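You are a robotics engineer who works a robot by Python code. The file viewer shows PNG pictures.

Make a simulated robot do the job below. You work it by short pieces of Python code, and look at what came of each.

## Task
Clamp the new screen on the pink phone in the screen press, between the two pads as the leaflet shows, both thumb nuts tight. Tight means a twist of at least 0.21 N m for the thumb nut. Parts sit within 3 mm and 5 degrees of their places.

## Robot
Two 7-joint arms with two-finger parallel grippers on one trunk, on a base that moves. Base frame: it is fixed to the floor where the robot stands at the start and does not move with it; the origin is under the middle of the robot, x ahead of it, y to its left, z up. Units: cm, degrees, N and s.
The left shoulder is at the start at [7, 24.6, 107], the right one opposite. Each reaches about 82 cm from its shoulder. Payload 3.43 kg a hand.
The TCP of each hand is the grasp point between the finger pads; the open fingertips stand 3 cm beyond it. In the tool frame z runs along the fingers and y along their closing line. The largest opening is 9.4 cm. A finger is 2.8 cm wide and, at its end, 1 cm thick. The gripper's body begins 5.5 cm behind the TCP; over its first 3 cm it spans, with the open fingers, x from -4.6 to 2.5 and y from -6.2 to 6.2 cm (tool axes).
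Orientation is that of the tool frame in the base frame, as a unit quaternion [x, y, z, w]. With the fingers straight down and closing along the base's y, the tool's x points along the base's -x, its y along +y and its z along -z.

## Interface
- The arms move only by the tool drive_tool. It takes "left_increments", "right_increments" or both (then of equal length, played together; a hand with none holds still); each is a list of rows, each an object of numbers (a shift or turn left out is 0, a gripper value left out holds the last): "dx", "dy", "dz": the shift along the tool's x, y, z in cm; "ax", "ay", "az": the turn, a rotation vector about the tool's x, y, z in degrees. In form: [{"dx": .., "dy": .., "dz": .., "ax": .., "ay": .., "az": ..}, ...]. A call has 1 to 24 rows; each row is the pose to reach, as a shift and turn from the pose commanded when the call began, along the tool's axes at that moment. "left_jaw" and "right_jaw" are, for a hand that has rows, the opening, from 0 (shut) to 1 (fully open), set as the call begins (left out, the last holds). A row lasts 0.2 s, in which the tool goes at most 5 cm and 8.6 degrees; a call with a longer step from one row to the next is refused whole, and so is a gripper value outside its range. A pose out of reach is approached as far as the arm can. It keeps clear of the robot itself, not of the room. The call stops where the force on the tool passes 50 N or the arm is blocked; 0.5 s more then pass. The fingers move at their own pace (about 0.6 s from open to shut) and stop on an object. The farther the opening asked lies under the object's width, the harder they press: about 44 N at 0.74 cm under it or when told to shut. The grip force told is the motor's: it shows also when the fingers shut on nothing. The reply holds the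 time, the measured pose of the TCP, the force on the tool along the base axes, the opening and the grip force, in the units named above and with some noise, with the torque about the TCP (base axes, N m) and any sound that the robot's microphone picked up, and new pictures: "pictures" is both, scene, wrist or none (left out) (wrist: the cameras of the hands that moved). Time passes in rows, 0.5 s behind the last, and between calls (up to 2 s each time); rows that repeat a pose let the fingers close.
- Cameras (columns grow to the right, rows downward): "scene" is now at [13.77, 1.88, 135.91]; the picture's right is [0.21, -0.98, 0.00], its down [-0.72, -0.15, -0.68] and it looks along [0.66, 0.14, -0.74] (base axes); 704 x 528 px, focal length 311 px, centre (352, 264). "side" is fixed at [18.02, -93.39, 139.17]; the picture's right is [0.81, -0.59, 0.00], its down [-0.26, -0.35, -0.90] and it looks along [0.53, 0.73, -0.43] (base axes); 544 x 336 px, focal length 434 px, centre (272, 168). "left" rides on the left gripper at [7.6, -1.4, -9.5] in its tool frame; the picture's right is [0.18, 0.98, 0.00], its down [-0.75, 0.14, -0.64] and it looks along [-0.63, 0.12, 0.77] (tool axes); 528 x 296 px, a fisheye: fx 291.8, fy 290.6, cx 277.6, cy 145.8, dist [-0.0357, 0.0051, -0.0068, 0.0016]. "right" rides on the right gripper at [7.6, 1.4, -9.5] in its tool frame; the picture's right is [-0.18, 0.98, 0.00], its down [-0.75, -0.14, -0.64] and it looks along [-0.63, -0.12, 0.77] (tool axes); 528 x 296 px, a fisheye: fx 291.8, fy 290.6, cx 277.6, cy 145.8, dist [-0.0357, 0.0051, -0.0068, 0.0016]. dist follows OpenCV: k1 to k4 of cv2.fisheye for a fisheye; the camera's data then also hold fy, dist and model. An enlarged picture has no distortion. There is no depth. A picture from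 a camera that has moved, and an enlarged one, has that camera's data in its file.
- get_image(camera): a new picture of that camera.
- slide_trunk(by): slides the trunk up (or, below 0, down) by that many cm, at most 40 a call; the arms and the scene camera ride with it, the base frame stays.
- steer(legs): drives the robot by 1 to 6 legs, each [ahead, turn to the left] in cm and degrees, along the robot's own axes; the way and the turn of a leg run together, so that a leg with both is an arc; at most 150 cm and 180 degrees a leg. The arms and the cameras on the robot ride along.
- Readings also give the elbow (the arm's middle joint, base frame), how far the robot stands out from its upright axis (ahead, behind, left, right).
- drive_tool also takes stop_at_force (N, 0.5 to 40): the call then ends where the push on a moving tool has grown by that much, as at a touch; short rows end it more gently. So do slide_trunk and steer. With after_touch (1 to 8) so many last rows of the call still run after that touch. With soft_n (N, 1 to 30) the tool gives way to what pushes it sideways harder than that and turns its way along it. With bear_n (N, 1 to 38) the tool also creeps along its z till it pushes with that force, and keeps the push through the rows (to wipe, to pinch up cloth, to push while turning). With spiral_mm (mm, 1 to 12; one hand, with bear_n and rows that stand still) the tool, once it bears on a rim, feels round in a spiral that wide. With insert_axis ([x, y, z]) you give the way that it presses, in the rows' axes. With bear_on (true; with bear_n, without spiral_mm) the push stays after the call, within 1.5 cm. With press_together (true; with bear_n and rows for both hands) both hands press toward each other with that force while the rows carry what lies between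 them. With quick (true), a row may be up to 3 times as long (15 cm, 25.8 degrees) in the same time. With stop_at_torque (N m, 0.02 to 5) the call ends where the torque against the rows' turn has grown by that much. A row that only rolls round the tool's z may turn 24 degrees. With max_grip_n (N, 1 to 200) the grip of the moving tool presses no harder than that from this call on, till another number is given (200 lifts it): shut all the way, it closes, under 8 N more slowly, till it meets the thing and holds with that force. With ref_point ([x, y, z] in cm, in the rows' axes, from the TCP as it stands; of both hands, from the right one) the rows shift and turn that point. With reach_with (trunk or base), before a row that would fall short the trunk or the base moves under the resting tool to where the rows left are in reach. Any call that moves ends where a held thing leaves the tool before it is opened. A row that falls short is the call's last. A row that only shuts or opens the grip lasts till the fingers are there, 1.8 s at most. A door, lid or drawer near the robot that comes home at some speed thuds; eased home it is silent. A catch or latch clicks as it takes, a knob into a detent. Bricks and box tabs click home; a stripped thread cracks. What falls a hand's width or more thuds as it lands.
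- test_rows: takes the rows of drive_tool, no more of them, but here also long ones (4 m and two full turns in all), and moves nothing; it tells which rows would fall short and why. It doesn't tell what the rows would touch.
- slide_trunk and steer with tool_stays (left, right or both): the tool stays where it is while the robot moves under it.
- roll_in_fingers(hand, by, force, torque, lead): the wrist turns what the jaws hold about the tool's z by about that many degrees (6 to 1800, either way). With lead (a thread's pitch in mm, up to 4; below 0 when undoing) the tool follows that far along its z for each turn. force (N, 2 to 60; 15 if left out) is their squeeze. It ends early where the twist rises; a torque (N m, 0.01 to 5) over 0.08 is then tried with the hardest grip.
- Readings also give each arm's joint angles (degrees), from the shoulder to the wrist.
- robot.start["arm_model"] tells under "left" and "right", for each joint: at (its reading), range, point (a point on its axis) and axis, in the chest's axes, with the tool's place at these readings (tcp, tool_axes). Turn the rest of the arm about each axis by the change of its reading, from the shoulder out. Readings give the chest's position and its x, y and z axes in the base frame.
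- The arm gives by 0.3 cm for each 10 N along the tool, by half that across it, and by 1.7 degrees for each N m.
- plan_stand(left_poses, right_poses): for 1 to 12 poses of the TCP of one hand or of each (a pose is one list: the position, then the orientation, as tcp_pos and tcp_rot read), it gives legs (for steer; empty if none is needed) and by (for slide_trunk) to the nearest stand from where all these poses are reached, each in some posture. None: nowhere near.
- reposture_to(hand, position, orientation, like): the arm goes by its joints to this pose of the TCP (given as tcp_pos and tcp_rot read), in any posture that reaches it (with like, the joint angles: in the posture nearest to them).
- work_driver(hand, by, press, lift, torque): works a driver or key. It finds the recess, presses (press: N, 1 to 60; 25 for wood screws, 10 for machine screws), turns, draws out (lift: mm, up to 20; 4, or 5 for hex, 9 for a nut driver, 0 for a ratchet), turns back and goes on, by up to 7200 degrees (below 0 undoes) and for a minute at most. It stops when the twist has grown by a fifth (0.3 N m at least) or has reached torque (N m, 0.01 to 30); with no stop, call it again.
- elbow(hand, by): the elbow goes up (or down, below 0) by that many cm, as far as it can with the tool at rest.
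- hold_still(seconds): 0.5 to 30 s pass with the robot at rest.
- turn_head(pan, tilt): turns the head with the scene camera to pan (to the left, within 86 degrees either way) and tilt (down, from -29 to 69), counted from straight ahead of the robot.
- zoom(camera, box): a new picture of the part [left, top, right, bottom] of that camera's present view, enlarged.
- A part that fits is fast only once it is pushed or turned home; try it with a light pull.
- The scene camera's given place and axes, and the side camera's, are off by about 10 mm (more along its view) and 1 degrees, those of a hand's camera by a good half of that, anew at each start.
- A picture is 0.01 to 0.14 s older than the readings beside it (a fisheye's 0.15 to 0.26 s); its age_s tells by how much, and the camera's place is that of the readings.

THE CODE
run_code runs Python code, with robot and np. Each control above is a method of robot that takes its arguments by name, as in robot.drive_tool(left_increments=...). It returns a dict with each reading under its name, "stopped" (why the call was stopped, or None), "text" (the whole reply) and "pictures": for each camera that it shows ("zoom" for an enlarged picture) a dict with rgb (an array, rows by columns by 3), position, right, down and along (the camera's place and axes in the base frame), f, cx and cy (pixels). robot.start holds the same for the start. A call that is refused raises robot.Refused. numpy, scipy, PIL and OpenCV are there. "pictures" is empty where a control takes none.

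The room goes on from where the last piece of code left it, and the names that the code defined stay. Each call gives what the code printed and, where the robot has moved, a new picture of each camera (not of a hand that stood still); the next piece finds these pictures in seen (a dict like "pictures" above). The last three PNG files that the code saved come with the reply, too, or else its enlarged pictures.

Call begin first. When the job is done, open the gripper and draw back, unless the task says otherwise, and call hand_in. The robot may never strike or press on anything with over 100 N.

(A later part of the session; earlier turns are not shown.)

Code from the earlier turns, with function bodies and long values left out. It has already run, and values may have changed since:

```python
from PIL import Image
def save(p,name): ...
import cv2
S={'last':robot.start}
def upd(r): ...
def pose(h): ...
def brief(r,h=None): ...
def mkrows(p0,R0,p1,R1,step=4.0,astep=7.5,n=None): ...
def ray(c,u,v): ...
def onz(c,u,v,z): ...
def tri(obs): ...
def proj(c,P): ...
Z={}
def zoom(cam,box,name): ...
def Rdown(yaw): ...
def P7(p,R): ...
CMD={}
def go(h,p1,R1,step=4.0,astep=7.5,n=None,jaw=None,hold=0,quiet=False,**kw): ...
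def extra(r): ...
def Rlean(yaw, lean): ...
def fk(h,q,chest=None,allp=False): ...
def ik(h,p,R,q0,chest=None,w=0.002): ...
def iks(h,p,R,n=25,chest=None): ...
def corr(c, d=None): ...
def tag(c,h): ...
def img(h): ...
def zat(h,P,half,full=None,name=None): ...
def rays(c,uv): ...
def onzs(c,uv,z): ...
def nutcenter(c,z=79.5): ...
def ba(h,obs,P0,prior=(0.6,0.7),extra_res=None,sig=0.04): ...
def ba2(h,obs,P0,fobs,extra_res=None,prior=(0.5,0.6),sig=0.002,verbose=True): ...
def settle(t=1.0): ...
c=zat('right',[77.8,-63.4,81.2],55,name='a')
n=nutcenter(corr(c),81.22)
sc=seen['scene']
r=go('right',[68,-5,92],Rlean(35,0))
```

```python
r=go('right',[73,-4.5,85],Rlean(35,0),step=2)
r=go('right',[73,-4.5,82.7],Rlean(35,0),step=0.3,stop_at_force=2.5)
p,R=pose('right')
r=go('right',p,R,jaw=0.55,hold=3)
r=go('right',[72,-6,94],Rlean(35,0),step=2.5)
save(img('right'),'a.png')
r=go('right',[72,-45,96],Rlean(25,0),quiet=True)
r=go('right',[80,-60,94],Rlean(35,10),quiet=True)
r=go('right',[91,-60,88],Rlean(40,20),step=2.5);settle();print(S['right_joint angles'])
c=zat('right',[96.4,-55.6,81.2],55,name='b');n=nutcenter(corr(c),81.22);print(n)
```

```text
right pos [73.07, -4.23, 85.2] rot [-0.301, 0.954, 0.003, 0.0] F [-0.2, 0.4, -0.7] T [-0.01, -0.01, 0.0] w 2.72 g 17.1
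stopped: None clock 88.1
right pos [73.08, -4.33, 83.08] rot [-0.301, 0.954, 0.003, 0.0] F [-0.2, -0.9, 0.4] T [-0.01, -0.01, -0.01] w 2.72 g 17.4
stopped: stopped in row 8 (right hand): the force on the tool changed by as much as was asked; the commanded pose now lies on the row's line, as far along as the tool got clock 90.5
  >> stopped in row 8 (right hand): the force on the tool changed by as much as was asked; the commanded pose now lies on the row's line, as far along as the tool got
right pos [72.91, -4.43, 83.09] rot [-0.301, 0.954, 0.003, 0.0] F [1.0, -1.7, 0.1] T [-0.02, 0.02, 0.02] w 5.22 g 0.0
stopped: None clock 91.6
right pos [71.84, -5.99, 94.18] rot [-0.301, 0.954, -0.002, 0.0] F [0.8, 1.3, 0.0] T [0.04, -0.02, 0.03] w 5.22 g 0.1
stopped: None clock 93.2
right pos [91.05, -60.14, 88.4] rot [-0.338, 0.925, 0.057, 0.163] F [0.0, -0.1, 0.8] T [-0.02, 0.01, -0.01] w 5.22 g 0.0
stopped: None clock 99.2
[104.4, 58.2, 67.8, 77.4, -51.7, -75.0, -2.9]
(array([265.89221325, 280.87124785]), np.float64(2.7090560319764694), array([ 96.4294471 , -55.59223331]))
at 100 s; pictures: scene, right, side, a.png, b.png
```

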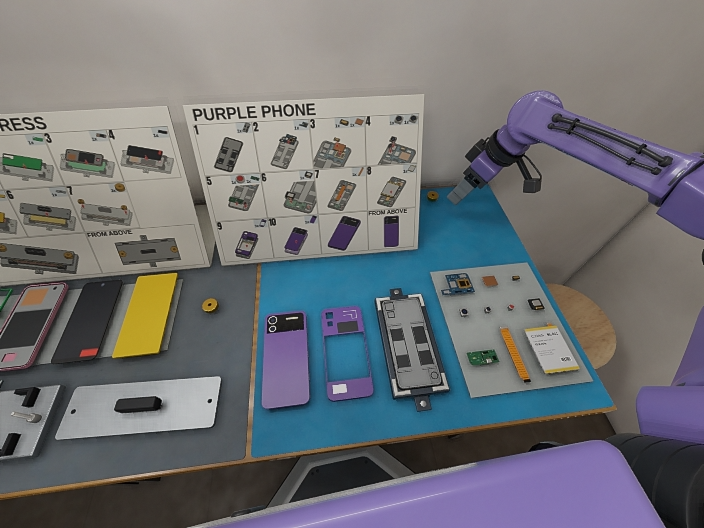

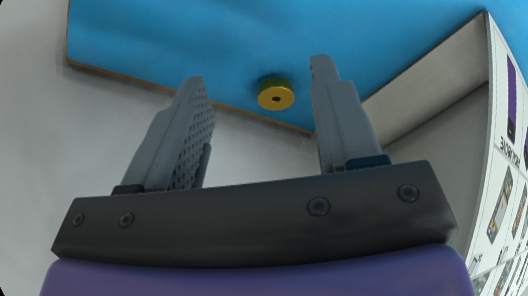

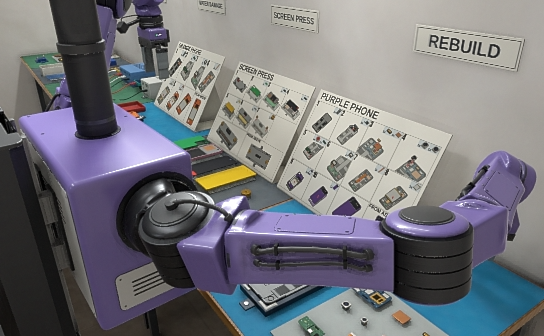

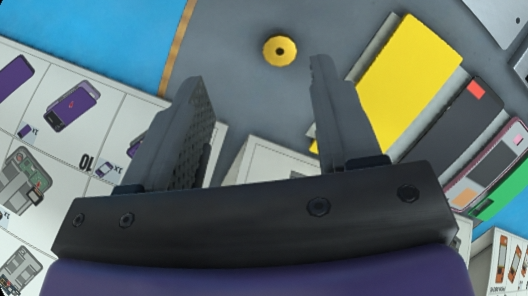

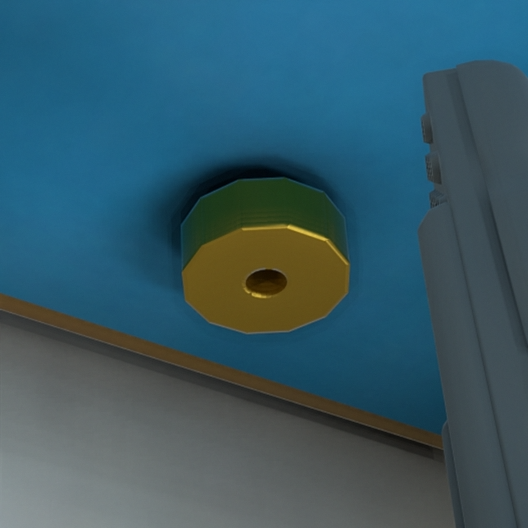

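```python
f=corr(img('right'))
for q in [(487,10),(313,133),(66,65),(362,100)]: print(q,onz(f,*q,80).round(1))
Rg=Rlean(45,17);tip=np.array([96.43,-55.59,80.55])+0.3*np.array([np.cos(np.radians(45)),np.sin(np.radians(45)),0]);pg=tip-Rg.apply([0,0,3])
print(pg)
for x in(-4.6,2.5):
    for y in(-6.2,6.2):
        for z in(-5.5,-12): print((pg+Rg.apply([x,y,z])).round(1),end=' ')
q,e=ik('right',pg,Rg,np.array(S['right_joint angles']));print(q.round(0),e,[x.round(0) for x in fk('right',q,allp=True)])
```

```text
(487, 10) [ 81.1 -47.4  80. ]
(313, 133) [100.6 -49.   80. ]
(66, 65) [100.6 -72.2  80. ]
(362, 100) [ 94.3 -48.3  80. ]
[ 96.02191799 -55.99808201  83.41891427]
[102.4 -58.4  90. ] [101.  -59.8  96.2] [ 93.6 -49.6  90. ] [ 92.3 -51.   96.2] [ 97.6 -63.2  87.9] [ 96.2 -64.6  94.2] [ 88.8 -54.4  87.9] [ 87.5 -55.8  94.2] [ 95.  42.  70.  57. -48. -75. -12.] 0.0008176734692357577 [array([ 35., -42., 107.]), array([ 36., -49., 107.]), array([ 42., -55., 107.]), array([ 60., -66., 108.]), array([ 71., -66., 106.]), array([ 92., -60., 102.]), array([ 93., -59.,  96.]), array([ 96., -56.,  83.])]
at 100 s; pictures: none, as the robot has not moved
```

```python
for yaw in(10,20,30,45):
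  for lean in(20,28,35):
    Rg=Rlean(yaw,lean);u=np.array([np.cos(np.radians(yaw)),np.sin(np.radians(yaw)),0])
    tip=np.array([96.43,-55.59,80.15+1.4*np.sin(np.radians(lean))])+0.6*u;pg=tip-Rg.apply([0,0,3])
    C=np.array([pg+Rg.apply([x,y,z]) for x in(-4.6,2.5) for y in(-6.2,6.2) for z in(-5.5,-12)])
    print(yaw,lean,'maxx',C[:,0].max().round(1),'maxy',C[:,1].max().round(1),C[C[:,1].argmax()].round(0),'tipz',tip[2].round(2))
zoom('side',[440,200,544,290],'a')
c=zat('right',[100.6,-62,80],70,name='b')
```

```text
10 20 maxx 99.5 maxy -49.1 [ 97. -49.  90.] tipz 80.63
10 28 maxx 98.2 maxy -49.4 [ 96. -49.  90.] tipz 80.81
10 35 maxx 97.0 maxy -49.6 [ 95. -50.  91.] tipz 80.95
20 20 maxx 100.4 maxy -49.1 [ 96. -49.  90.] tipz 80.63
20 28 maxx 99.2 maxy -49.5 [ 95. -50.  90.] tipz 80.81
20 35 maxx 98.1 maxy -49.9 [ 94. -50.  91.] tipz 80.95
30 20 maxx 101.3 maxy -49.2 [ 95. -49.  90.] tipz 80.63
30 28 maxx 100.1 maxy -49.9 [ 94. -50.  90.] tipz 80.81
30 35 maxx 99.1 maxy -50.5 [ 93. -50.  91.] tipz 80.95
45 20 maxx 102.2 maxy -49.8 [ 93. -50.  90.] tipz 80.63
45 28 maxx 101.3 maxy -50.7 [ 93. -51.  90.] tipz 80.81
45 35 maxx 100.5 maxy -51.6 [ 92. -52.  91.] tipz 80.95
at 100 s; pictures: a.png, b.png
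```

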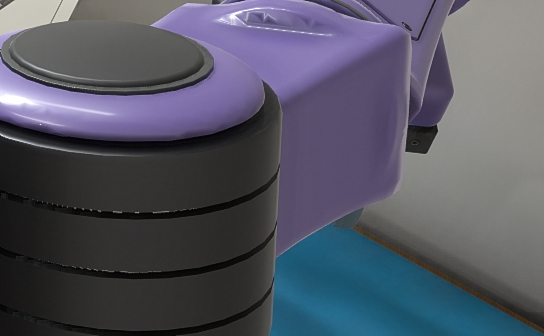

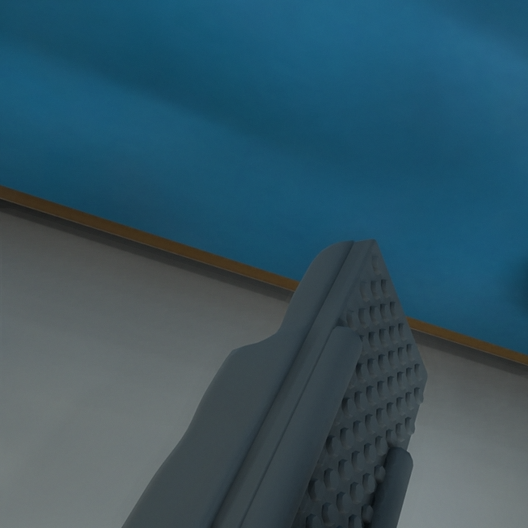

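```python
yaw=28;lean=28;Rg=Rlean(yaw,lean);u=np.array([np.cos(np.radians(yaw)),np.sin(np.radians(yaw)),0])
tip=np.array([96.43,-55.59,80.2+1.4*np.sin(np.radians(lean))])+0.6*u;pg=tip-Rg.apply([0,0,3])
r=go('right',pg-Rg.apply([0,0,5]),Rg,step=1.5,stop_at_force=4);settle()
c=zat('right',[96.4,-55.6,81.2],55,name='b');n=nutcenter(corr(c),81.22);print(n)
if np.linalg.norm(n[2]-[96.43,-55.59])<0.4:
    r=go('right',pg,Rg,step=0.5,stop_at_force=4)
    r=go('right',*pose('right'),jaw=0.0,max_grip_n=20,hold=5)
    r=go('right',pg-Rg.apply([0,0,8]),Rg,step=1.5)
```

```text
right pos [93.56, -57.15, 88.4] rot [-0.235, 0.942, 0.059, 0.233] F [0.9, 0.2, 0.0] T [0.04, -0.02, 0.02] w 5.22 g 0.1
stopped: None clock 102.3
(array([273.51081472, 254.38415474]), np.float64(2.700730875100094), array([ 96.24015847, -55.66074121]))
right pos [95.72, -56.06, 83.86] rot [-0.236, 0.941, 0.058, 0.237] F [0.5, -0.5, 0.2] T [-0.03, 0.02, -0.02] w 5.22 g 0.0
stopped: None clock 105.8
right pos [95.73, -56.24, 84.03] rot [-0.237, 0.94, 0.057, 0.238] F [0.0, -0.2, 0.6] T [0.0, 0.01, 0.0] w 2.57 g 16.0
stopped: None clock 107.6
right pos [92.43, -57.76, 90.64] rot [-0.237, 0.941, 0.058, 0.236] F [0.4, -0.3, -0.6] T [0.02, 0.02, 0.03] w 2.53 g 16.6
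stopped: None clock 109.6
at 110 s; pictures: scene, right, side, b.png
```

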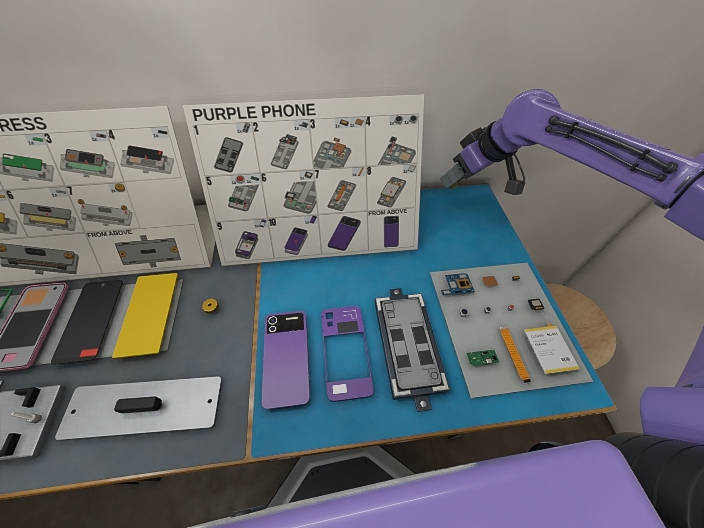

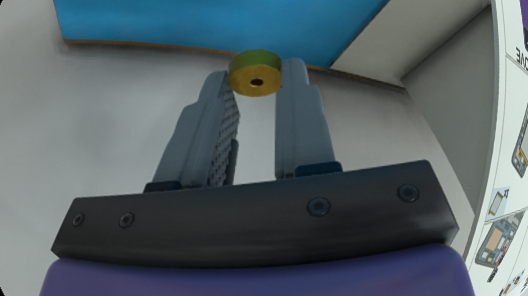

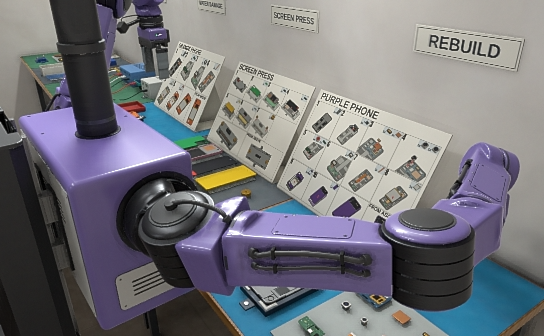

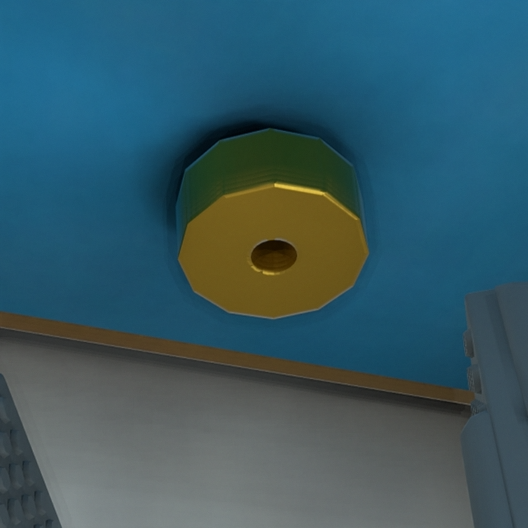

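```python
r=go('right',[74,-59,90],Rlean(28,28),step=3)
if r['right_gripper_width']>2.3:
    r=go('right',[70,-35,90],Rlean(35,28),step=3)
if r['right_gripper_width']>2.3:
    r=go('right',[66,-5.5,88],Rlean(45,28),step=3);print(r['right_joint angles'],r['right_elbow'])
```

```text
right pos [73.94, -59.08, 90.27] rot [-0.234, 0.941, 0.059, 0.237] F [0.4, 0.3, -0.6] T [0.02, -0.04, 0.0] w 2.53 g 16.0
stopped: None clock 111.5
right pos [69.93, -34.92, 90.13] rot [-0.291, 0.926, 0.07, 0.231] F [0.6, -0.2, -1.1] T [0.0, 0.0, 0.0] w 2.53 g 16.9
stopped: None clock 113.9
right pos [66.04, -5.52, 88.06] rot [-0.371, 0.896, 0.09, 0.226] F [0.1, 1.2, -1.2] T [-0.02, 0.0, -0.03] w 2.53 g 16.5
stopped: None clock 116.5
[104.4, -3.5, 76.8, 100.5, -85.2, -71.7, 87.7] [63.43, -44.13, 113.46]
at 117 s; pictures: scene, right, side
```

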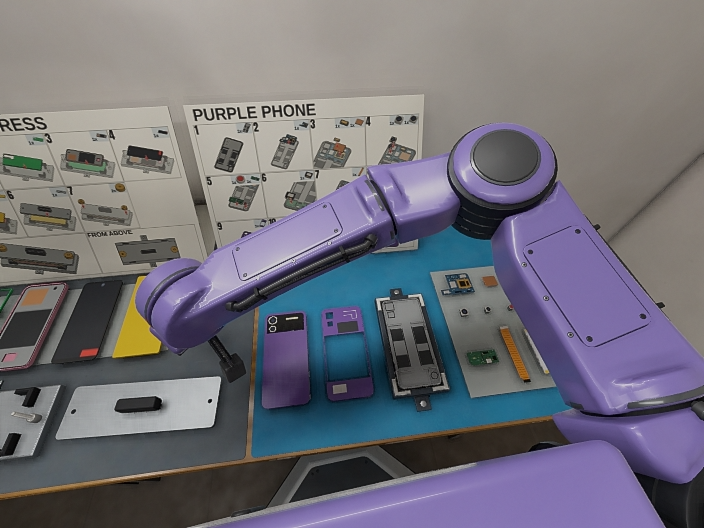

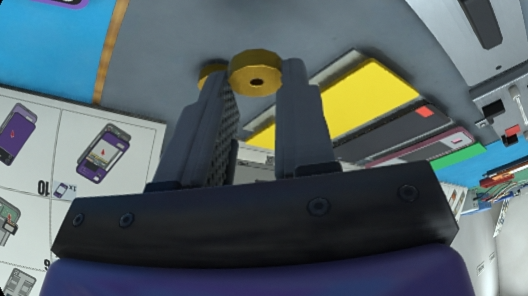

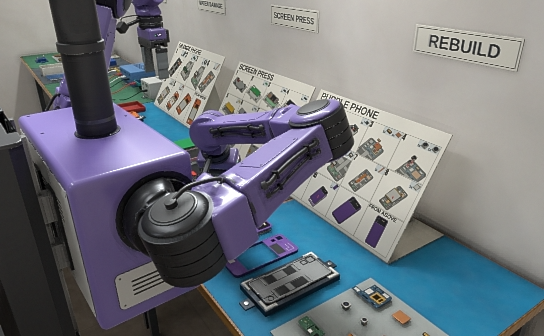

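```python
r=go('right',[65.5,-5.5,85.2],Rlean(45,28),step=1.5)
r=go('right',[65.5,-5.5,83.3],Rlean(45,28),step=0.2,stop_at_force=2.5)
p,R=pose('right')
r=go('right',p,R,jaw=0.5,hold=3)
r=go('right',p+[-1,-1,9],R,step=2)
save(img('right'),'a.png')
r=go('right',[66,-40,104],Rlean(30,20),jaw=1.0);print(r['right_joint angles'],r['right_elbow'])
```

```text
right pos [65.49, -5.44, 85.2] rot [-0.371, 0.896, 0.089, 0.226] F [0.4, 0.5, 0.3] T [0.0, 0.01, 0.01] w 2.53 g 16.1
stopped: None clock 117.5
right pos [65.44, -5.54, 84.03] rot [-0.371, 0.896, 0.089, 0.226] F [0.8, 0.4, 0.6] T [0.03, 0.01, 0.06] w 2.53 g 16.3
stopped: stopped in row 8 (right hand): the force on the tool changed by as much as was asked; the commanded pose now lies on the row's line, as far along as the tool got clock 119.6
  >> stopped in row 8 (right hand): the force on the tool changed by as much as was asked; the commanded pose now lies on the row's line, as far along as the tool got
right pos [65.44, -5.53, 84.01] rot [-0.371, 0.896, 0.089, 0.226] F [0.5, 0.4, -0.5] T [0.0, 0.02, -0.01] w 4.74 g 0.1
stopped: None clock 120.8
right pos [64.68, -6.68, 92.95] rot [-0.371, 0.896, 0.09, 0.226] F [0.6, 0.1, -0.6] T [0.01, -0.03, 0.01] w 4.74 g 0.2
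stopped: None clock 122.4
right pos [66.13, -39.72, 103.91] rot [-0.256, 0.951, 0.048, 0.166] F [0.5, -0.1, -0.4] T [0.01, 0.0, -0.02] w 9.41 g 0.0
stopped: None clock 124.7
[127.0, 65.0, 83.0, 135.1, -42.8, -99.4, 73.0] [48.37, -73.77, 115.73]
at 125 s; pictures: scene, right, side, a.png
```

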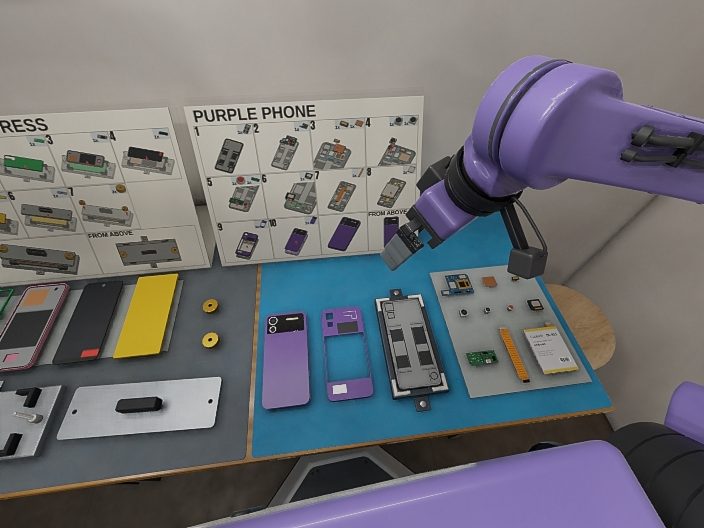

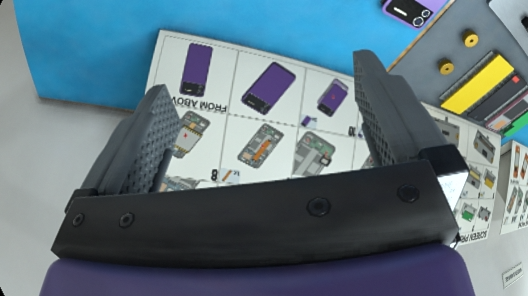

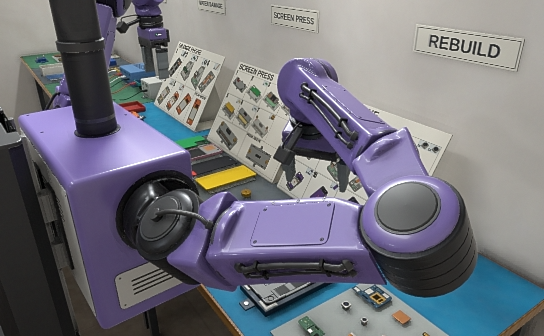

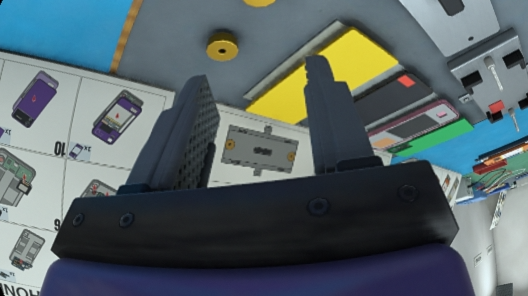

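```python
r=go('left',[68,8,112],Rdown(0),quiet=True)
r=upd(robot.steer(legs=[[-20,0],[0,65],[30.5,0],[0,-66.5]]));CMD.clear();extra(r)
r=upd(robot.turn_head(pan=25,tilt=55));print(r['text'])
```

```text
>> left hand out of reach, approached as far as the arm can: row 5 (row 5: the arm would meet the robot's body; short by 3.2 cm and 0.0 degrees)
clock: 137.1
left_tcp_pos: [61.9, 39.6, 111.85]
left_tcp_rot: [0.027, 1.0, -0.001, 0.001]
left_force: [0.1, -0.5, 0.1]
left_wrist_torque: [-0.02, 0.0, 0.0]
left_gripper_width: 9.39
left_finger_force: 0.0
left_joint angles: [169.5, -19.9, -39.1, 105.4, 51.3, -95.3, -14.8]
left_elbow: [35.83, 18.8, 133.82]
right_tcp_pos: [58.12, -14.42, 103.98]
right_tcp_rot: [-0.229, 0.958, 0.042, 0.166]
right_force: [0.3, 0.5, 0.0]
right_wrist_torque: [-0.04, 0.01, 0.04]
right_gripper_width: 9.41
right_finger_force: 0.0
right_joint angles: [127.3, 64.7, 82.7, 134.9, -42.6, -99.5, 73.1]
right_elbow: [38.15, -47.43, 116.11]
trunk travel left (down, up): [-65.2, 18.8]
robot x, y, heading: [20.97, 2.82, -1.8]
stands out: [44.8, 27.2, 44.4, 56.0]
chest position: [20.86, 2.65, 107.16]
chest axes: [[0.9995, -0.0314, -0.0001], [0.0314, 0.9995, 0.0001], [0.0001, -0.0001, 1.0]]
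head pan, tilt: [25.0, 54.9]
at 137 s; pictures: scene, right, left, side
```

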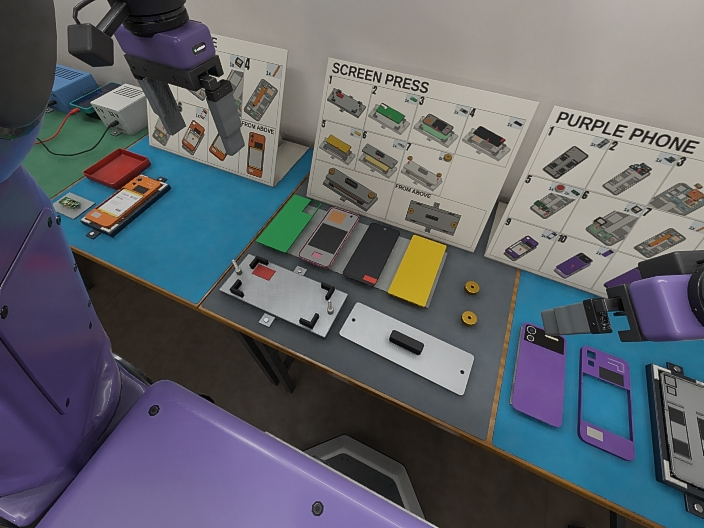

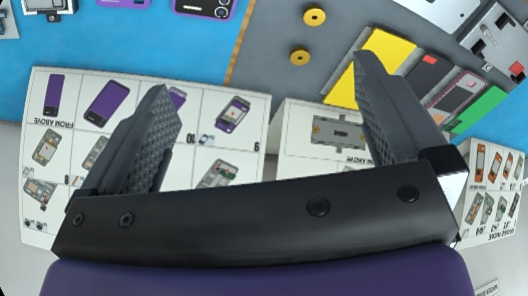

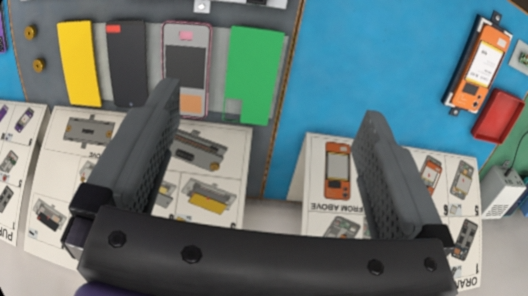

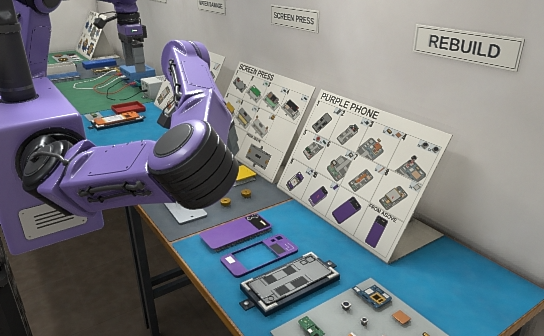

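```python
r=go('right',[60,-28,104],Rlean(20,20),quiet=True)
for q0 in ([140,50,-60,100,50,-90,0],):
  for n,p,R in [('green',[73,39,84],Rdown(0)),('yellow',[73,7,84],Rdown(0)),('press',[57,31,85],Rdown(90)),('press up',[57,31,98],Rdown(90)),('plate',[56,5,85],Rdown(90)),('nut',[73,-4.4,83.2],Rdown(0)),('studL',[57,42,87],Rdown(0)),('studR',[57,20,87],Rdown(0))]:
    q,e=ik('left',np.array(p,float),R,np.array(q0,float),w=0.01);print(n,q.round(0),round(e,2),fk('left',q,allp=True)[3].round(0))
r=upd(robot.elbow(hand='left',by=-12));CMD.pop('left',None);extra(r);print(r['left_joint angles'],r['left_elbow'])
```

```text
green [134.  -1. -22.  96.  38. -51. -19.] 0.02 [ 51.  27. 125.]
yellow [137. -23.  10.  89.  27. -53.  30.] 0.04 [ 48.  15. 125.]
press [155. -23. -17. 137.  64. -41.  48.] 0.04 [ 42.  16. 130.]
press up [170. -23. -22. 129.  49. -67.  71.] 2.67 [ 36.  17. 133.]
plate [162. -23.  32. 123.  27. -36. 123.] 0.11 [ 38.  14. 131.]
nut [125. -23.  25.  70.   6. -62.  57.] 0.06 [ 51.  14. 120.]
studL [159.   4. -30. 130.  23. -36. -30.] 0.04 [ 41.  30. 133.]
studR [166. -16.   9. 136.  35. -36.   1.] 0.04 [ 38.  18. 133.]
  >> left hand out of reach, approached as far as the arm can: row 1
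[169.5, -19.9, -39.1, 105.4, 51.3, -95.3, -14.8] [35.83, 18.8, 133.82]
at 139 s; pictures: scene, right, side
```

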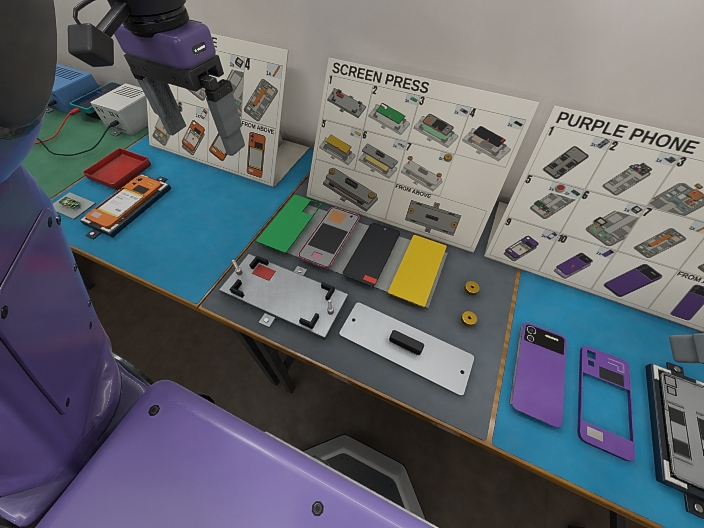

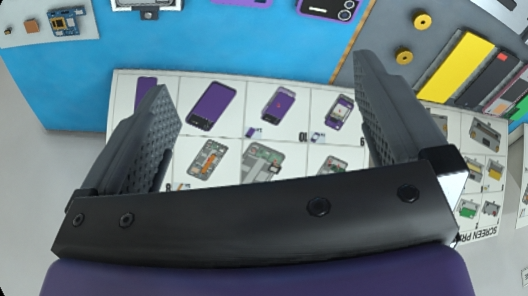

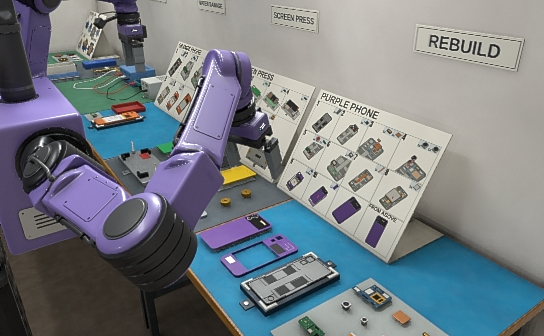

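```python
WP=[('green',[73,39,84],Rdown(0)),('yellow',[73,7,84],Rdown(0)),('press',[57,31,85],Rdown(90)),('press up',[57,31,98],Rdown(90)),('plate',[56,5,85],Rdown(90)),('nut',[73,-4.4,83.2],Rdown(0)),('studL',[57,42,87],Rdown(0)),('studR',[57,20,87],Rdown(0))]
iks('left',[57,31,87],Rdown(45),n=30)
for dz in (0,8):
 ch=(np.array(S['chest position'])+[0,0,dz],np.array(S['chest axes']).T)
 for q0 in ([120,35,65,110,-40,-90,60],[120,35,65,110,90,90,-90]):
  print(dz,q0)
  for n,p,R in WP:
    q,e=ik('left',np.array(p,float),R,np.array(q0,float),ch,w=0.01);print(' ',n,q.round(0),round(e,2),fk('left',q,ch,allp=True)[3].round(0))
```

```text
7 [  91.   87.   87.  137.  -58. -107.  131.] elbow [ 34.  56. 107.] wrist [ 57.  31. 106.]
7 [  79.   87.   98.  137.  -58. -108.  132.] elbow [ 34.  56. 107.] wrist [ 57.  31. 106.]
7 [  62.   86.  116.  137.  -57. -109.  132.] elbow [ 34.  56. 106.] wrist [ 57.  31. 106.]
7 [  42.   85.  136.  137.  -57. -112.  134.] elbow [ 34.  56. 105.] wrist [ 57.  31. 106.]
7 [  39.   85.  139.  137.  -57. -112.  134.] elbow [ 34.  56. 105.] wrist [ 57.  31. 106.]
7 [ 159.   79.   16.  137.   65.   95. -111.] elbow [ 34.  55. 112.] wrist [ 57.  31. 106.]
7 [ 124.   86.   53.  137.   57.  104. -115.] elbow [ 34.  56. 108.] wrist [ 57.  31. 106.]
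7 [  97.   87.   80.  137.   55.  107. -117.] elbow [ 34.  56. 107.] wrist [ 57.  31. 106.]
7 [  83.   87.   95.  137.   54.  108. -117.] elbow [ 34.  56. 107.] wrist [ 57.  31. 106.]
7 [  80.   87.   97.  137.   53.  108. -117.] elbow [ 34.  56. 107.] wrist [ 57.  31. 106.]
7 [  77.   87.  101.  137.   53.  108. -117.] elbow [ 34.  56. 107.] wrist [ 57.  31. 106.]
7 [  65.   86.  113.  137.   52.  109. -118.] elbow [ 34.  56. 106.] wrist [ 57.  31. 106.]
5 [165.   3.  -9. 137.   6. -32.  47.] elbow [ 39.  29. 134.] wrist [ 57.  31. 106.]
4 [166.   9.  -8. 137.  -5. -33.  57.] elbow [ 39.  31. 134.] wrist [ 57.  31. 106.]
4 [160. -19. -15. 137.  53. -40.  12.] elbow [ 40.  18. 132.] wrist [ 57.  31. 106.]
3 [ 167.   16.   -7.  137.  143.   35. -128.] elbow [ 38.  35. 134.] wrist [ 57.  31. 106.]
1 [ 169.   55.    2.  137.   89.   68. -106.] elbow [ 36.  50. 123.] wrist [ 57.  31. 106.]
1 [169.  42.  -1. 137. -48. -56. 102.] elbow [ 36.  46. 128.] wrist [ 57.  31. 106.]
0 [ 159.  -23.  -17.  137. -143.   44.  166.] elbow [ 41.  16. 131.] wrist [ 57.  31. 106.]
0 [ -66.   94. -117.  137.   56.  105. -116.] elbow [ 34.  56. 108.] wrist [ 57.  31. 106.]
0 [120, 35, 65, 110, -40, -90, 60]
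  green [115.  65.  52.  96. -55. -89.  55.] 0.01 [ 43.  52. 112.]
  yellow [111.  18.  57.  89. -46. -78.  84.] 0.01 [ 56.  33. 116.]
  press [162.  14.  -7. 137. -19. -30. 112.] 0.04 [ 40.  34. 133.]
  press up [ 170.   72.   25.  132.  -33. -107.  172.] 1.07 [ 34.  54. 117.]
  plate [154. -11.  35. 123.  -3. -35. 147.] 0.04 [ 43.  19. 131.]
  nut [105.  -2.  60.  70. -40. -81.  87.] 0.02 [ 57.  23. 113.]
  studL [ 111.  103.   69.  130.  -57. -113.   67.] 0.02 [ 27.  56. 105.]
  studR [127.  57.  50. 136. -57. -84.  97.] 0.02 [ 45.  49. 116.]
0 [120, 35, 65, 110, 90, 90, -90]
  green [ 132.   56.   28.   98.   89.   74. -172.] 0.95 [ 44.  50. 117.]
  yellow [ 108.   20.   61.   89.   86.   81. -140.] 0.02 [ 56.  34. 114.]
  press [117.  86.  56. 137.  55. 101. -69.] 0.03 [ 34.  56. 108.]
  press up [133.  83.  65. 134.  63. 124. -81.] 0.03 [ 35.  55. 110.]
  plate [109.  26.  68. 123.  74.  83. -21.] 0.03 [ 55.  37. 115.]
  nut [ 102.   -0.   64.   70.   87.   84. -139.] 0.04 [ 57.  23. 112.]
  studL [  21.  115.  147.  131.   78.   79. -172.] 0.82 [ 28.  54. 118.]
  studR [ 128.   56.   49.  136.   75.   84. -131.] 0.02 [ 45.  49. 117.]
8 [120, 35, 65, 110, -40, -90, 60]
  green [105.  61.  50.  93. -62. -75.  50.] 0.01 [ 45.  51. 118.]
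  yellow [101.  16.  55.  85. -55. -71.  82.] 0.01 [ 57.  32. 119.]
  press [144.   9.  -7. 133. -15. -12. 101.] 0.04 [ 48.  31. 136.]
  press up [170.   0. -10. 137.  13. -39.  90.] 0.16 [ 37.  27. 143.]
  plate [144. -23.  30. 119.   2. -22. 137.] 0.04 [ 46.  14. 135.]
  nut [ 96.  -4.  57.  65. -48. -74.  85.] 0.03 [ 57.  22. 116.]
  studL [106. 100.  59. 127. -73. -95.  59.] 0.03 [ 27.  56. 113.]
  studR [113.  54.  49. 133. -74. -76.  98.] 0.03 [ 47.  49. 121.]
8 [120, 35, 65, 110, 90, 90, -90]
  green [ 110.   59.   44.   93.   80.   72. -172.] 0.03 [ 46.  50. 119.]
  yellow [  99.   17.   58.   85.   83.   73. -137.] 0.03 [ 57.  32. 118.]
  press [110.  81.  47. 133.  52.  84. -59.] 0.03 [ 37.  55. 116.]
  press up [122.  86.  61. 137.  58. 110. -74.] 0.03 [ 34.  56. 116.]
  plate [ 97.  25.  65. 119.  62.  80. -17.] 0.03 [ 56.  36. 117.]
  nut [  93.   -3.   61.   65.   85.   77. -137.] 0.05 [ 57.  22. 115.]
  studL [  57.   99.  103.  128.   57.   85. -172.] 0.36 [ 28.  56. 117.]
  studR [ 119.   51.   42.  133.   67.   71. -122.] 0.02 [ 48.  48. 123.]
at 139 s; pictures: none, as the robot has not moved
```

```python
r=upd(robot.steer(legs=[[-4,0]]));CMD.clear();extra(r);print(r['robot x, y, heading'])
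WP=[('green',[73,39,84],Rdown(180)),('green up',[73,39,95],Rdown(180)),('yellow',[73,7,84],Rdown(180)),('press',[57,31,85],Rdown(270)),('press up',[57,31,98],Rdown(270)),('plate',[56,5,85],Rdown(270)),('nut',[73,-4.4,83.2],Rdown(180)),('studL',[57,42,87],Rdown(270)),('studR',[57,20,87],Rdown(270))]
for n,p,R in WP:
    q,e=ik('left',np.array(p,float),R,np.array([115,55,55,110,-50,-95,-50.]),w=0.01);print(' ',n,q.round(0),round(e,2),fk('left',q,allp=True)[3].round(0))
r=go('left',[62,45,110],Rdown(0),quiet=True)
q0=np.array(S['left_joint angles']);print(q0)
pt=np.array([64,42,108.]);Rt=Rdown(0)
q1,e=ik('left',pt,Rt,np.array([135,55,50,100,-30,-120,60.]),w=0.01);print(q1.round(0),e)
for t in np.linspace(0,1,9): a=fk('left',q0+(q1-q0)*t,allp=True);print(a[-1].round(0),a[3].round(0))
```

```text
[16.8, 3.09, -1.7]
  green [ 104.   59.   65.   85.  -54.  -92. -128.] 0.03 [ 42.  50. 110.]
  green up [ 113.   59.   69.   84.  -43. -110. -120.] 0.03 [ 41.  50. 113.]
  yellow [ 98.  19.  72.  77. -52. -92. -96.] 0.03 [ 53.  33. 110.]
  press [121.  77.  51. 128. -61. -95. -11.] 0.02 [ 34.  55. 110.]
  press up [ 140.   75.   54.  125.  -34. -115.   -3.] 0.03 [ 33.  54. 114.]
  plate [119.  21.  58. 115. -52. -72.  14.] 0.03 [ 50.  34. 119.]
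  nut [ 94.  -3.  73.  55. -49. -93. -94.] 0.06 [ 53.  22. 108.]
  studL [ 117.   94.   61.  122.  -57. -109.  -25.] 0.02 [ 27.  56. 106.]
  studR [125.  52.  51. 127. -55. -83.   1.] 0.02 [ 42.  48. 117.]
[159.6 -10.  -42.3  94.3  48.9 -92.4 -14.2]
[ 152.   67.   47.   96.  -20. -131.   72.] 0.01102366631764882
[ 62.  45. 110.] [ 37.  24. 133.]
[ 61.  43. 105.] [ 38.  28. 133.]
[ 60.  40. 101.] [ 38.  32. 132.]
[ 60.  38. 100.] [ 39.  37. 131.]
[ 60.  37. 100.] [ 38.  41. 129.]
[ 61.  36. 100.] [ 38.  44. 127.]
[ 62.  37. 102.] [ 37.  48. 124.]
[ 63.  38. 105.] [ 35.  50. 121.]
[ 64.  42. 108.] [ 34.  53. 118.]
at 142 s; pictures: scene, right, left, side
```

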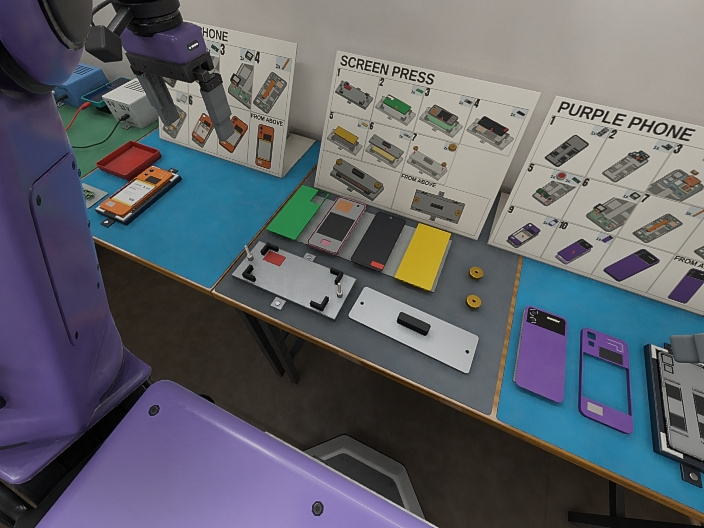

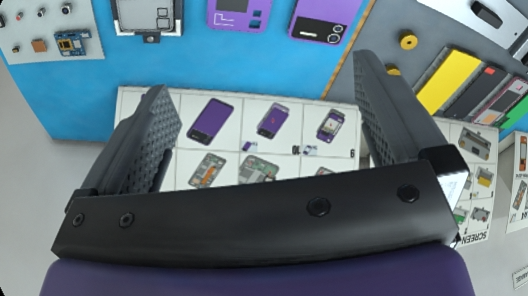

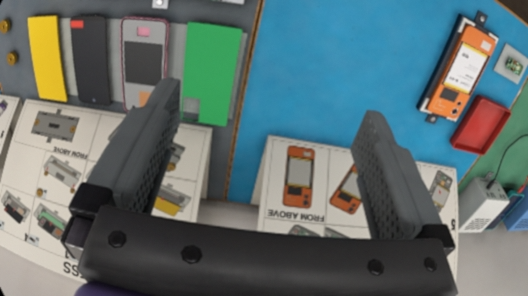

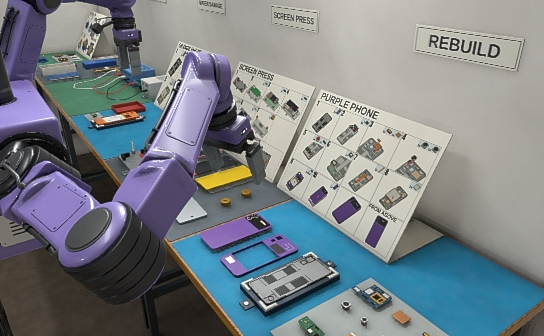

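```python
r=upd(robot.reposture_to(hand='left',position=pt.tolist(),orientation=Rt.as_quat().tolist(),like=q1.tolist()));CMD.pop('left',None);brief(r,'left');extra(r);print(r['left_joint angles'])
r=go('left',[57,36,98],Rdown(-90));print(r['left_joint angles'],r['left_elbow'])
r=upd(robot.turn_head(pan=32,tilt=55))
```

```text
left pos [63.98, 42.09, 107.97] rot [-0.001, 1.0, -0.001, 0.0] F [0.6, -0.4, -0.8] T [-0.02, 0.03, 0.03] w 9.39 g 0.0
stopped: None clock 145.3
[155.4, 65.8, 42.4, 95.6, -20.3, -128.0, 69.5]
left pos [57.04, 35.92, 98.12] rot [0.709, 0.705, 0.002, -0.001] F [0.0, 0.2, -0.3] T [-0.02, 0.0, -0.03] w 9.39 g 0.1
stopped: None clock 148.5
[146.0, 82.8, 49.8, 123.7, -33.3, -123.7, -5.7] [30.47, 55.74, 110.62]
at 150 s; pictures: scene, left, side
```

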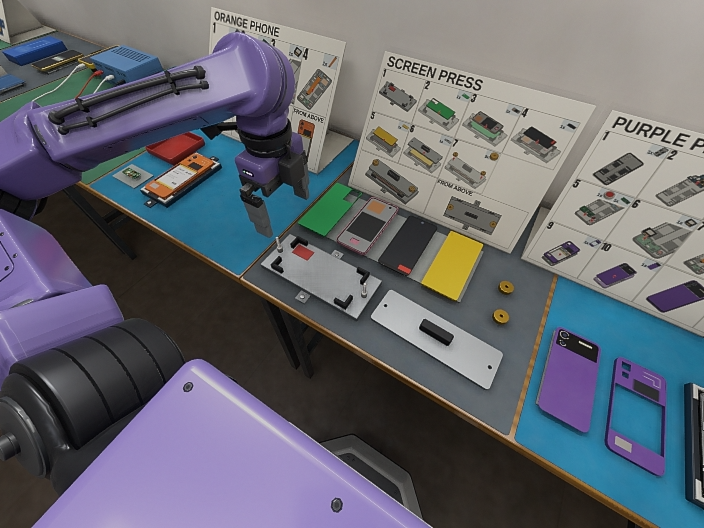

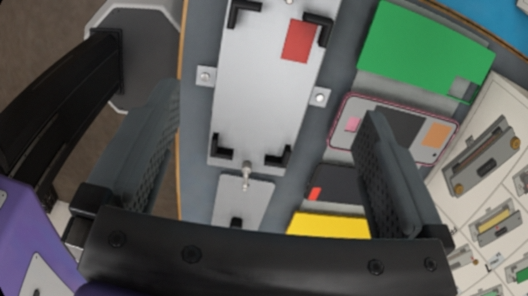

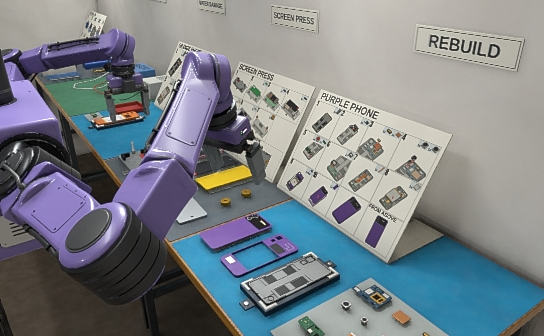

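```python
settle()
def zbox(h,box,name):
    c=robot.zoom(camera=h,box=[int(x) for x in box])['pictures']['zoom'];Z[name]=tag(c,h);save(c,name+'.png');return c
def tile(cs,name,ncol=2,size=528):
    t=[cv2.resize(c['rgb'] if isinstance(c,dict) else c,(size,size),interpolation=cv2.INTER_AREA) for c in cs]
    while len(t)%ncol:t.append(t[0]*0)
    Image.fromarray(np.vstack([np.hstack(t[i:i+ncol]) for i in range(0,len(t),ncol)])).save(name+'.png')
r=go('left',[57,31,88],Rdown(-90),hold=1);settle()
a=zbox('left',[135,55,215,135],'lfL');b=zbox('left',[330,90,410,170],'lfR')
r=go('left',[57,31,86.5],Rdown(-90),jaw=0,max_grip_n=15,hold=6);settle()
c=zbox('left',[220,50,340,170],'lfC')
r=go('left',[57,31,83],Rdown(-90),step=0.15,stop_at_force=2.5)
r=settle();brief(r,'left');print(r['left_mean force'])
r=go('left',[57,31,90],Rdown(-90),quiet=True)
r=go('left',[57,38,93],Rdown(-90),jaw=1)
```

```text
left pos [56.97, 31.07, 88.14] rot [0.708, 0.706, 0.002, -0.002] F [-0.4, -0.8, 0.3] T [0.01, -0.05, 0.0] w 9.39 g 0.0
stopped: None clock 151.8
left pos [57.13, 30.92, 86.63] rot [0.708, 0.706, 0.001, -0.002] F [-0.3, 0.5, 0.7] T [0.0, -0.01, -0.01] w 6.63 g 0.1
stopped: None clock 154.7
left pos [56.97, 30.99, 84.4] rot [0.708, 0.706, 0.0, -0.002] F [-0.2, -0.2, 0.8] T [-0.01, 0.0, 0.0] w 0.0 g 28.1
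stopped: stopped in row 17 (left hand): the force on the tool changed by as much as was asked; the commanded pose now lies on the row's line, as far along as the tool got clock 160.7
  >> stopped in row 17 (left hand): the force on the tool changed by as much as was asked; the commanded pose now lies on the row's line, as far along as the tool got
left pos [56.97, 30.98, 84.4] rot [0.708, 0.706, 0.001, -0.003] F [0.0, 0.9, 0.4] T [-0.02, 0.0, 0.0] w 0.0 g 27.6
stopped: None clock 161.7
[-0.04, 0.33, 0.41]
left pos [57.08, 37.89, 93.04] rot [0.708, 0.707, 0.001, 0.002] F [-0.2, 1.0, -0.7] T [0.02, -0.01, -0.04] w 9.41 g 0.1
stopped: None clock 163.6
at 164 s; pictures: scene, left, side, lfL.png, lfR.png, lfC.png
```

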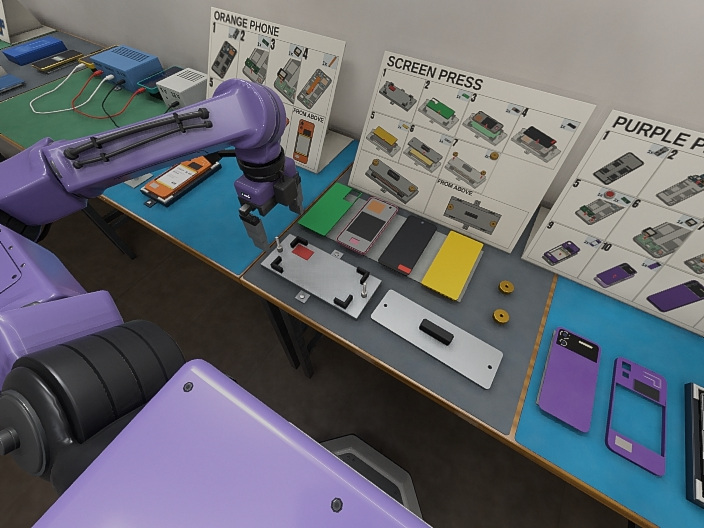

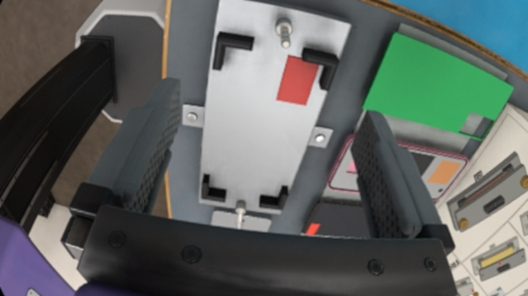

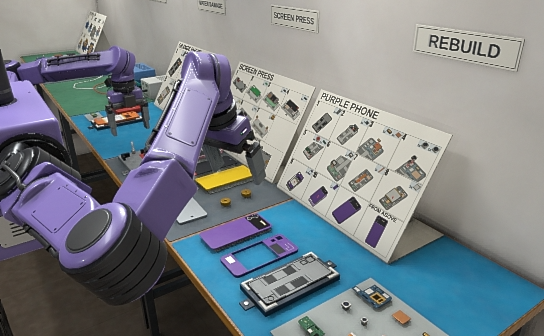

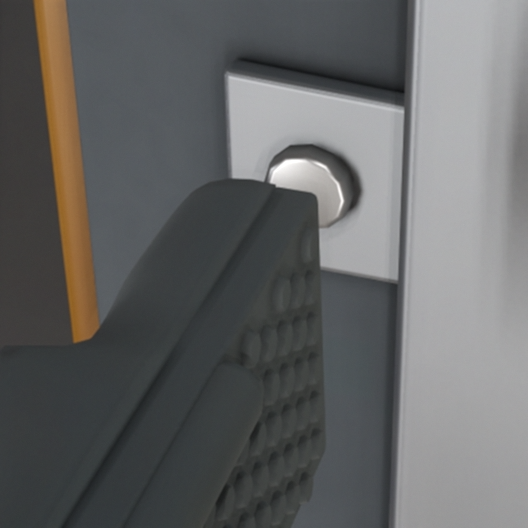

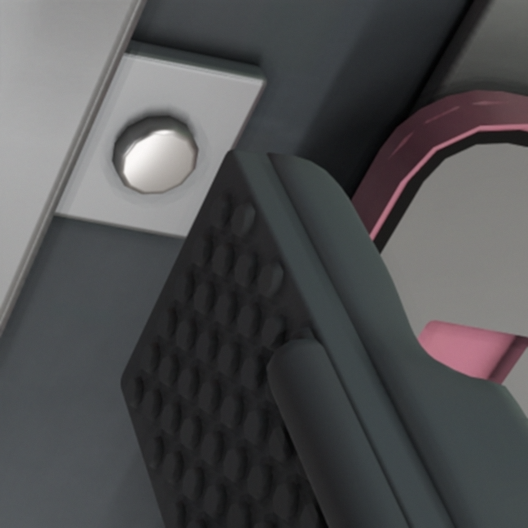

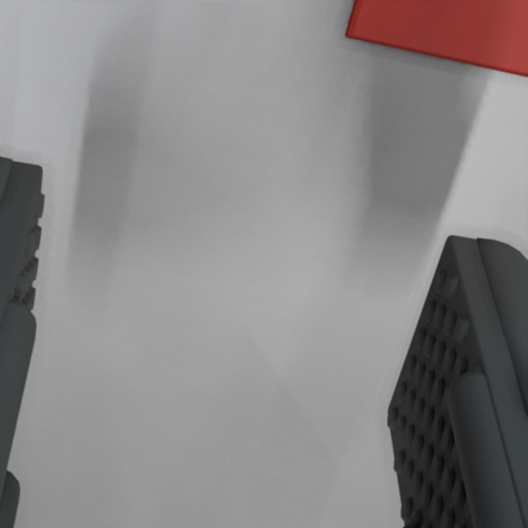

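```python
def redmask(c):
    a=c['rgb'].astype(float);return ((a[...,0]>a[...,1]*1.6)&(a[...,0]>a[...,2]*1.6)&(a[...,0]>60)&(np.abs(a[...,1]-a[...,2])<25)).astype(np.uint8)
def quad(m):
    m=cv2.morphologyEx(m,cv2.MORPH_OPEN,np.ones((3,3),np.uint8))
    cs,_=cv2.findContours(m,cv2.RETR_EXTERNAL,cv2.CHAIN_APPROX_NONE)
    if not cs:return None
    k=max(cs,key=cv2.contourArea);pts=k[:,0].astype(float)
    if pts.min()<2 or pts.max()>m.shape[0]-3: return None
    hull=cv2.convexHull(k)
    for eps in np.linspace(.01,.08,15):
        ap=cv2.approxPolyDP(hull,eps*cv2.arcLength(hull,True),True)[:,0].astype(float)
        if len(ap)==4:break
    else: return None
    L=[]
    for i in range(4):
        a,b=ap[i],ap[(i+1)%4];d=(b-a);l=np.linalg.norm(d);d/=l;n=np.array([-d[1],d[0]])
        t=(pts-a)@d/l;s=(pts-a)@n;sel=pts[(t>.15)&(t<.85)&(abs(s)<8)]
        if len(sel)<8:return None
        vx,vy,x0,y0=cv2.fitLine(sel.astype(np.float32),cv2.DIST_HUBER,0,.01,.01).ravel();L.append(np.cross([x0,y0,1],[x0+vx,y0+vy,1]))
    C=np.array([np.cross(L[i-1],L[i]) for i in range(4)]);return C[:,:2]/C[:,2:]
f=img('left');RP=onz(f,298,80,81.45);print(RP)
VL=[]
def view_red(p,R):
    r=go('left',p,R,quiet=True);settle(1.0)
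    f=img('left');d=np.linalg.norm(np.array(f['position'])-RP)
    c=zat('left',RP,int(np.clip(1100/d,40,75)),f);q=quad(redmask(c));VL.append((c,q))
    print(p,S['left_tcp_pos'],None if q is None else onzs(c,q,81.45).mean(0).round(2))
for p,R in [([58.5,38,93],Rdown(-90)),([58.5,37,89.5],Rdown(-90)),([58.5,44,92],Rdown(-90)),([58.5,40,100],Rdown(-90)),([60,38,92],Rdown(-135)),([60,36,90],Rdown(-180)),([64,36,95],Rdown(-180)),([62,38,91],Rlean(-160,20))]:
    view_red(p,R)
tile([c for c,q in VL],'a',4,264)
```

```text
[59.29718938 35.32841517 81.45      ]
[58.5, 38, 93] [58.57, 37.87, 92.91] [59.36 34.85 81.45]
[58.5, 37, 89.5] [58.45, 36.92, 89.34] [59.43 34.86 81.45]
[58.5, 44, 92] [58.31, 43.99, 91.87] [59.29 34.77 81.45]
[58.5, 40, 100] [58.16, 39.93, 100.04] [59.27 34.85 81.45]
[60, 38, 92] [60.08, 37.96, 92.03] [58.81 35.18 81.45]
[60, 36, 90] [59.96, 36.07, 90.05] [58.85 35.79 81.45]
[64, 36, 95] [64.07, 36.0, 95.14] [58.64 36.11 81.45]
[62, 38, 91] [62.04, 38.14, 91.0] [58.47 35.5  81.45]
at 182 s; pictures: scene, left, side, a.png
```

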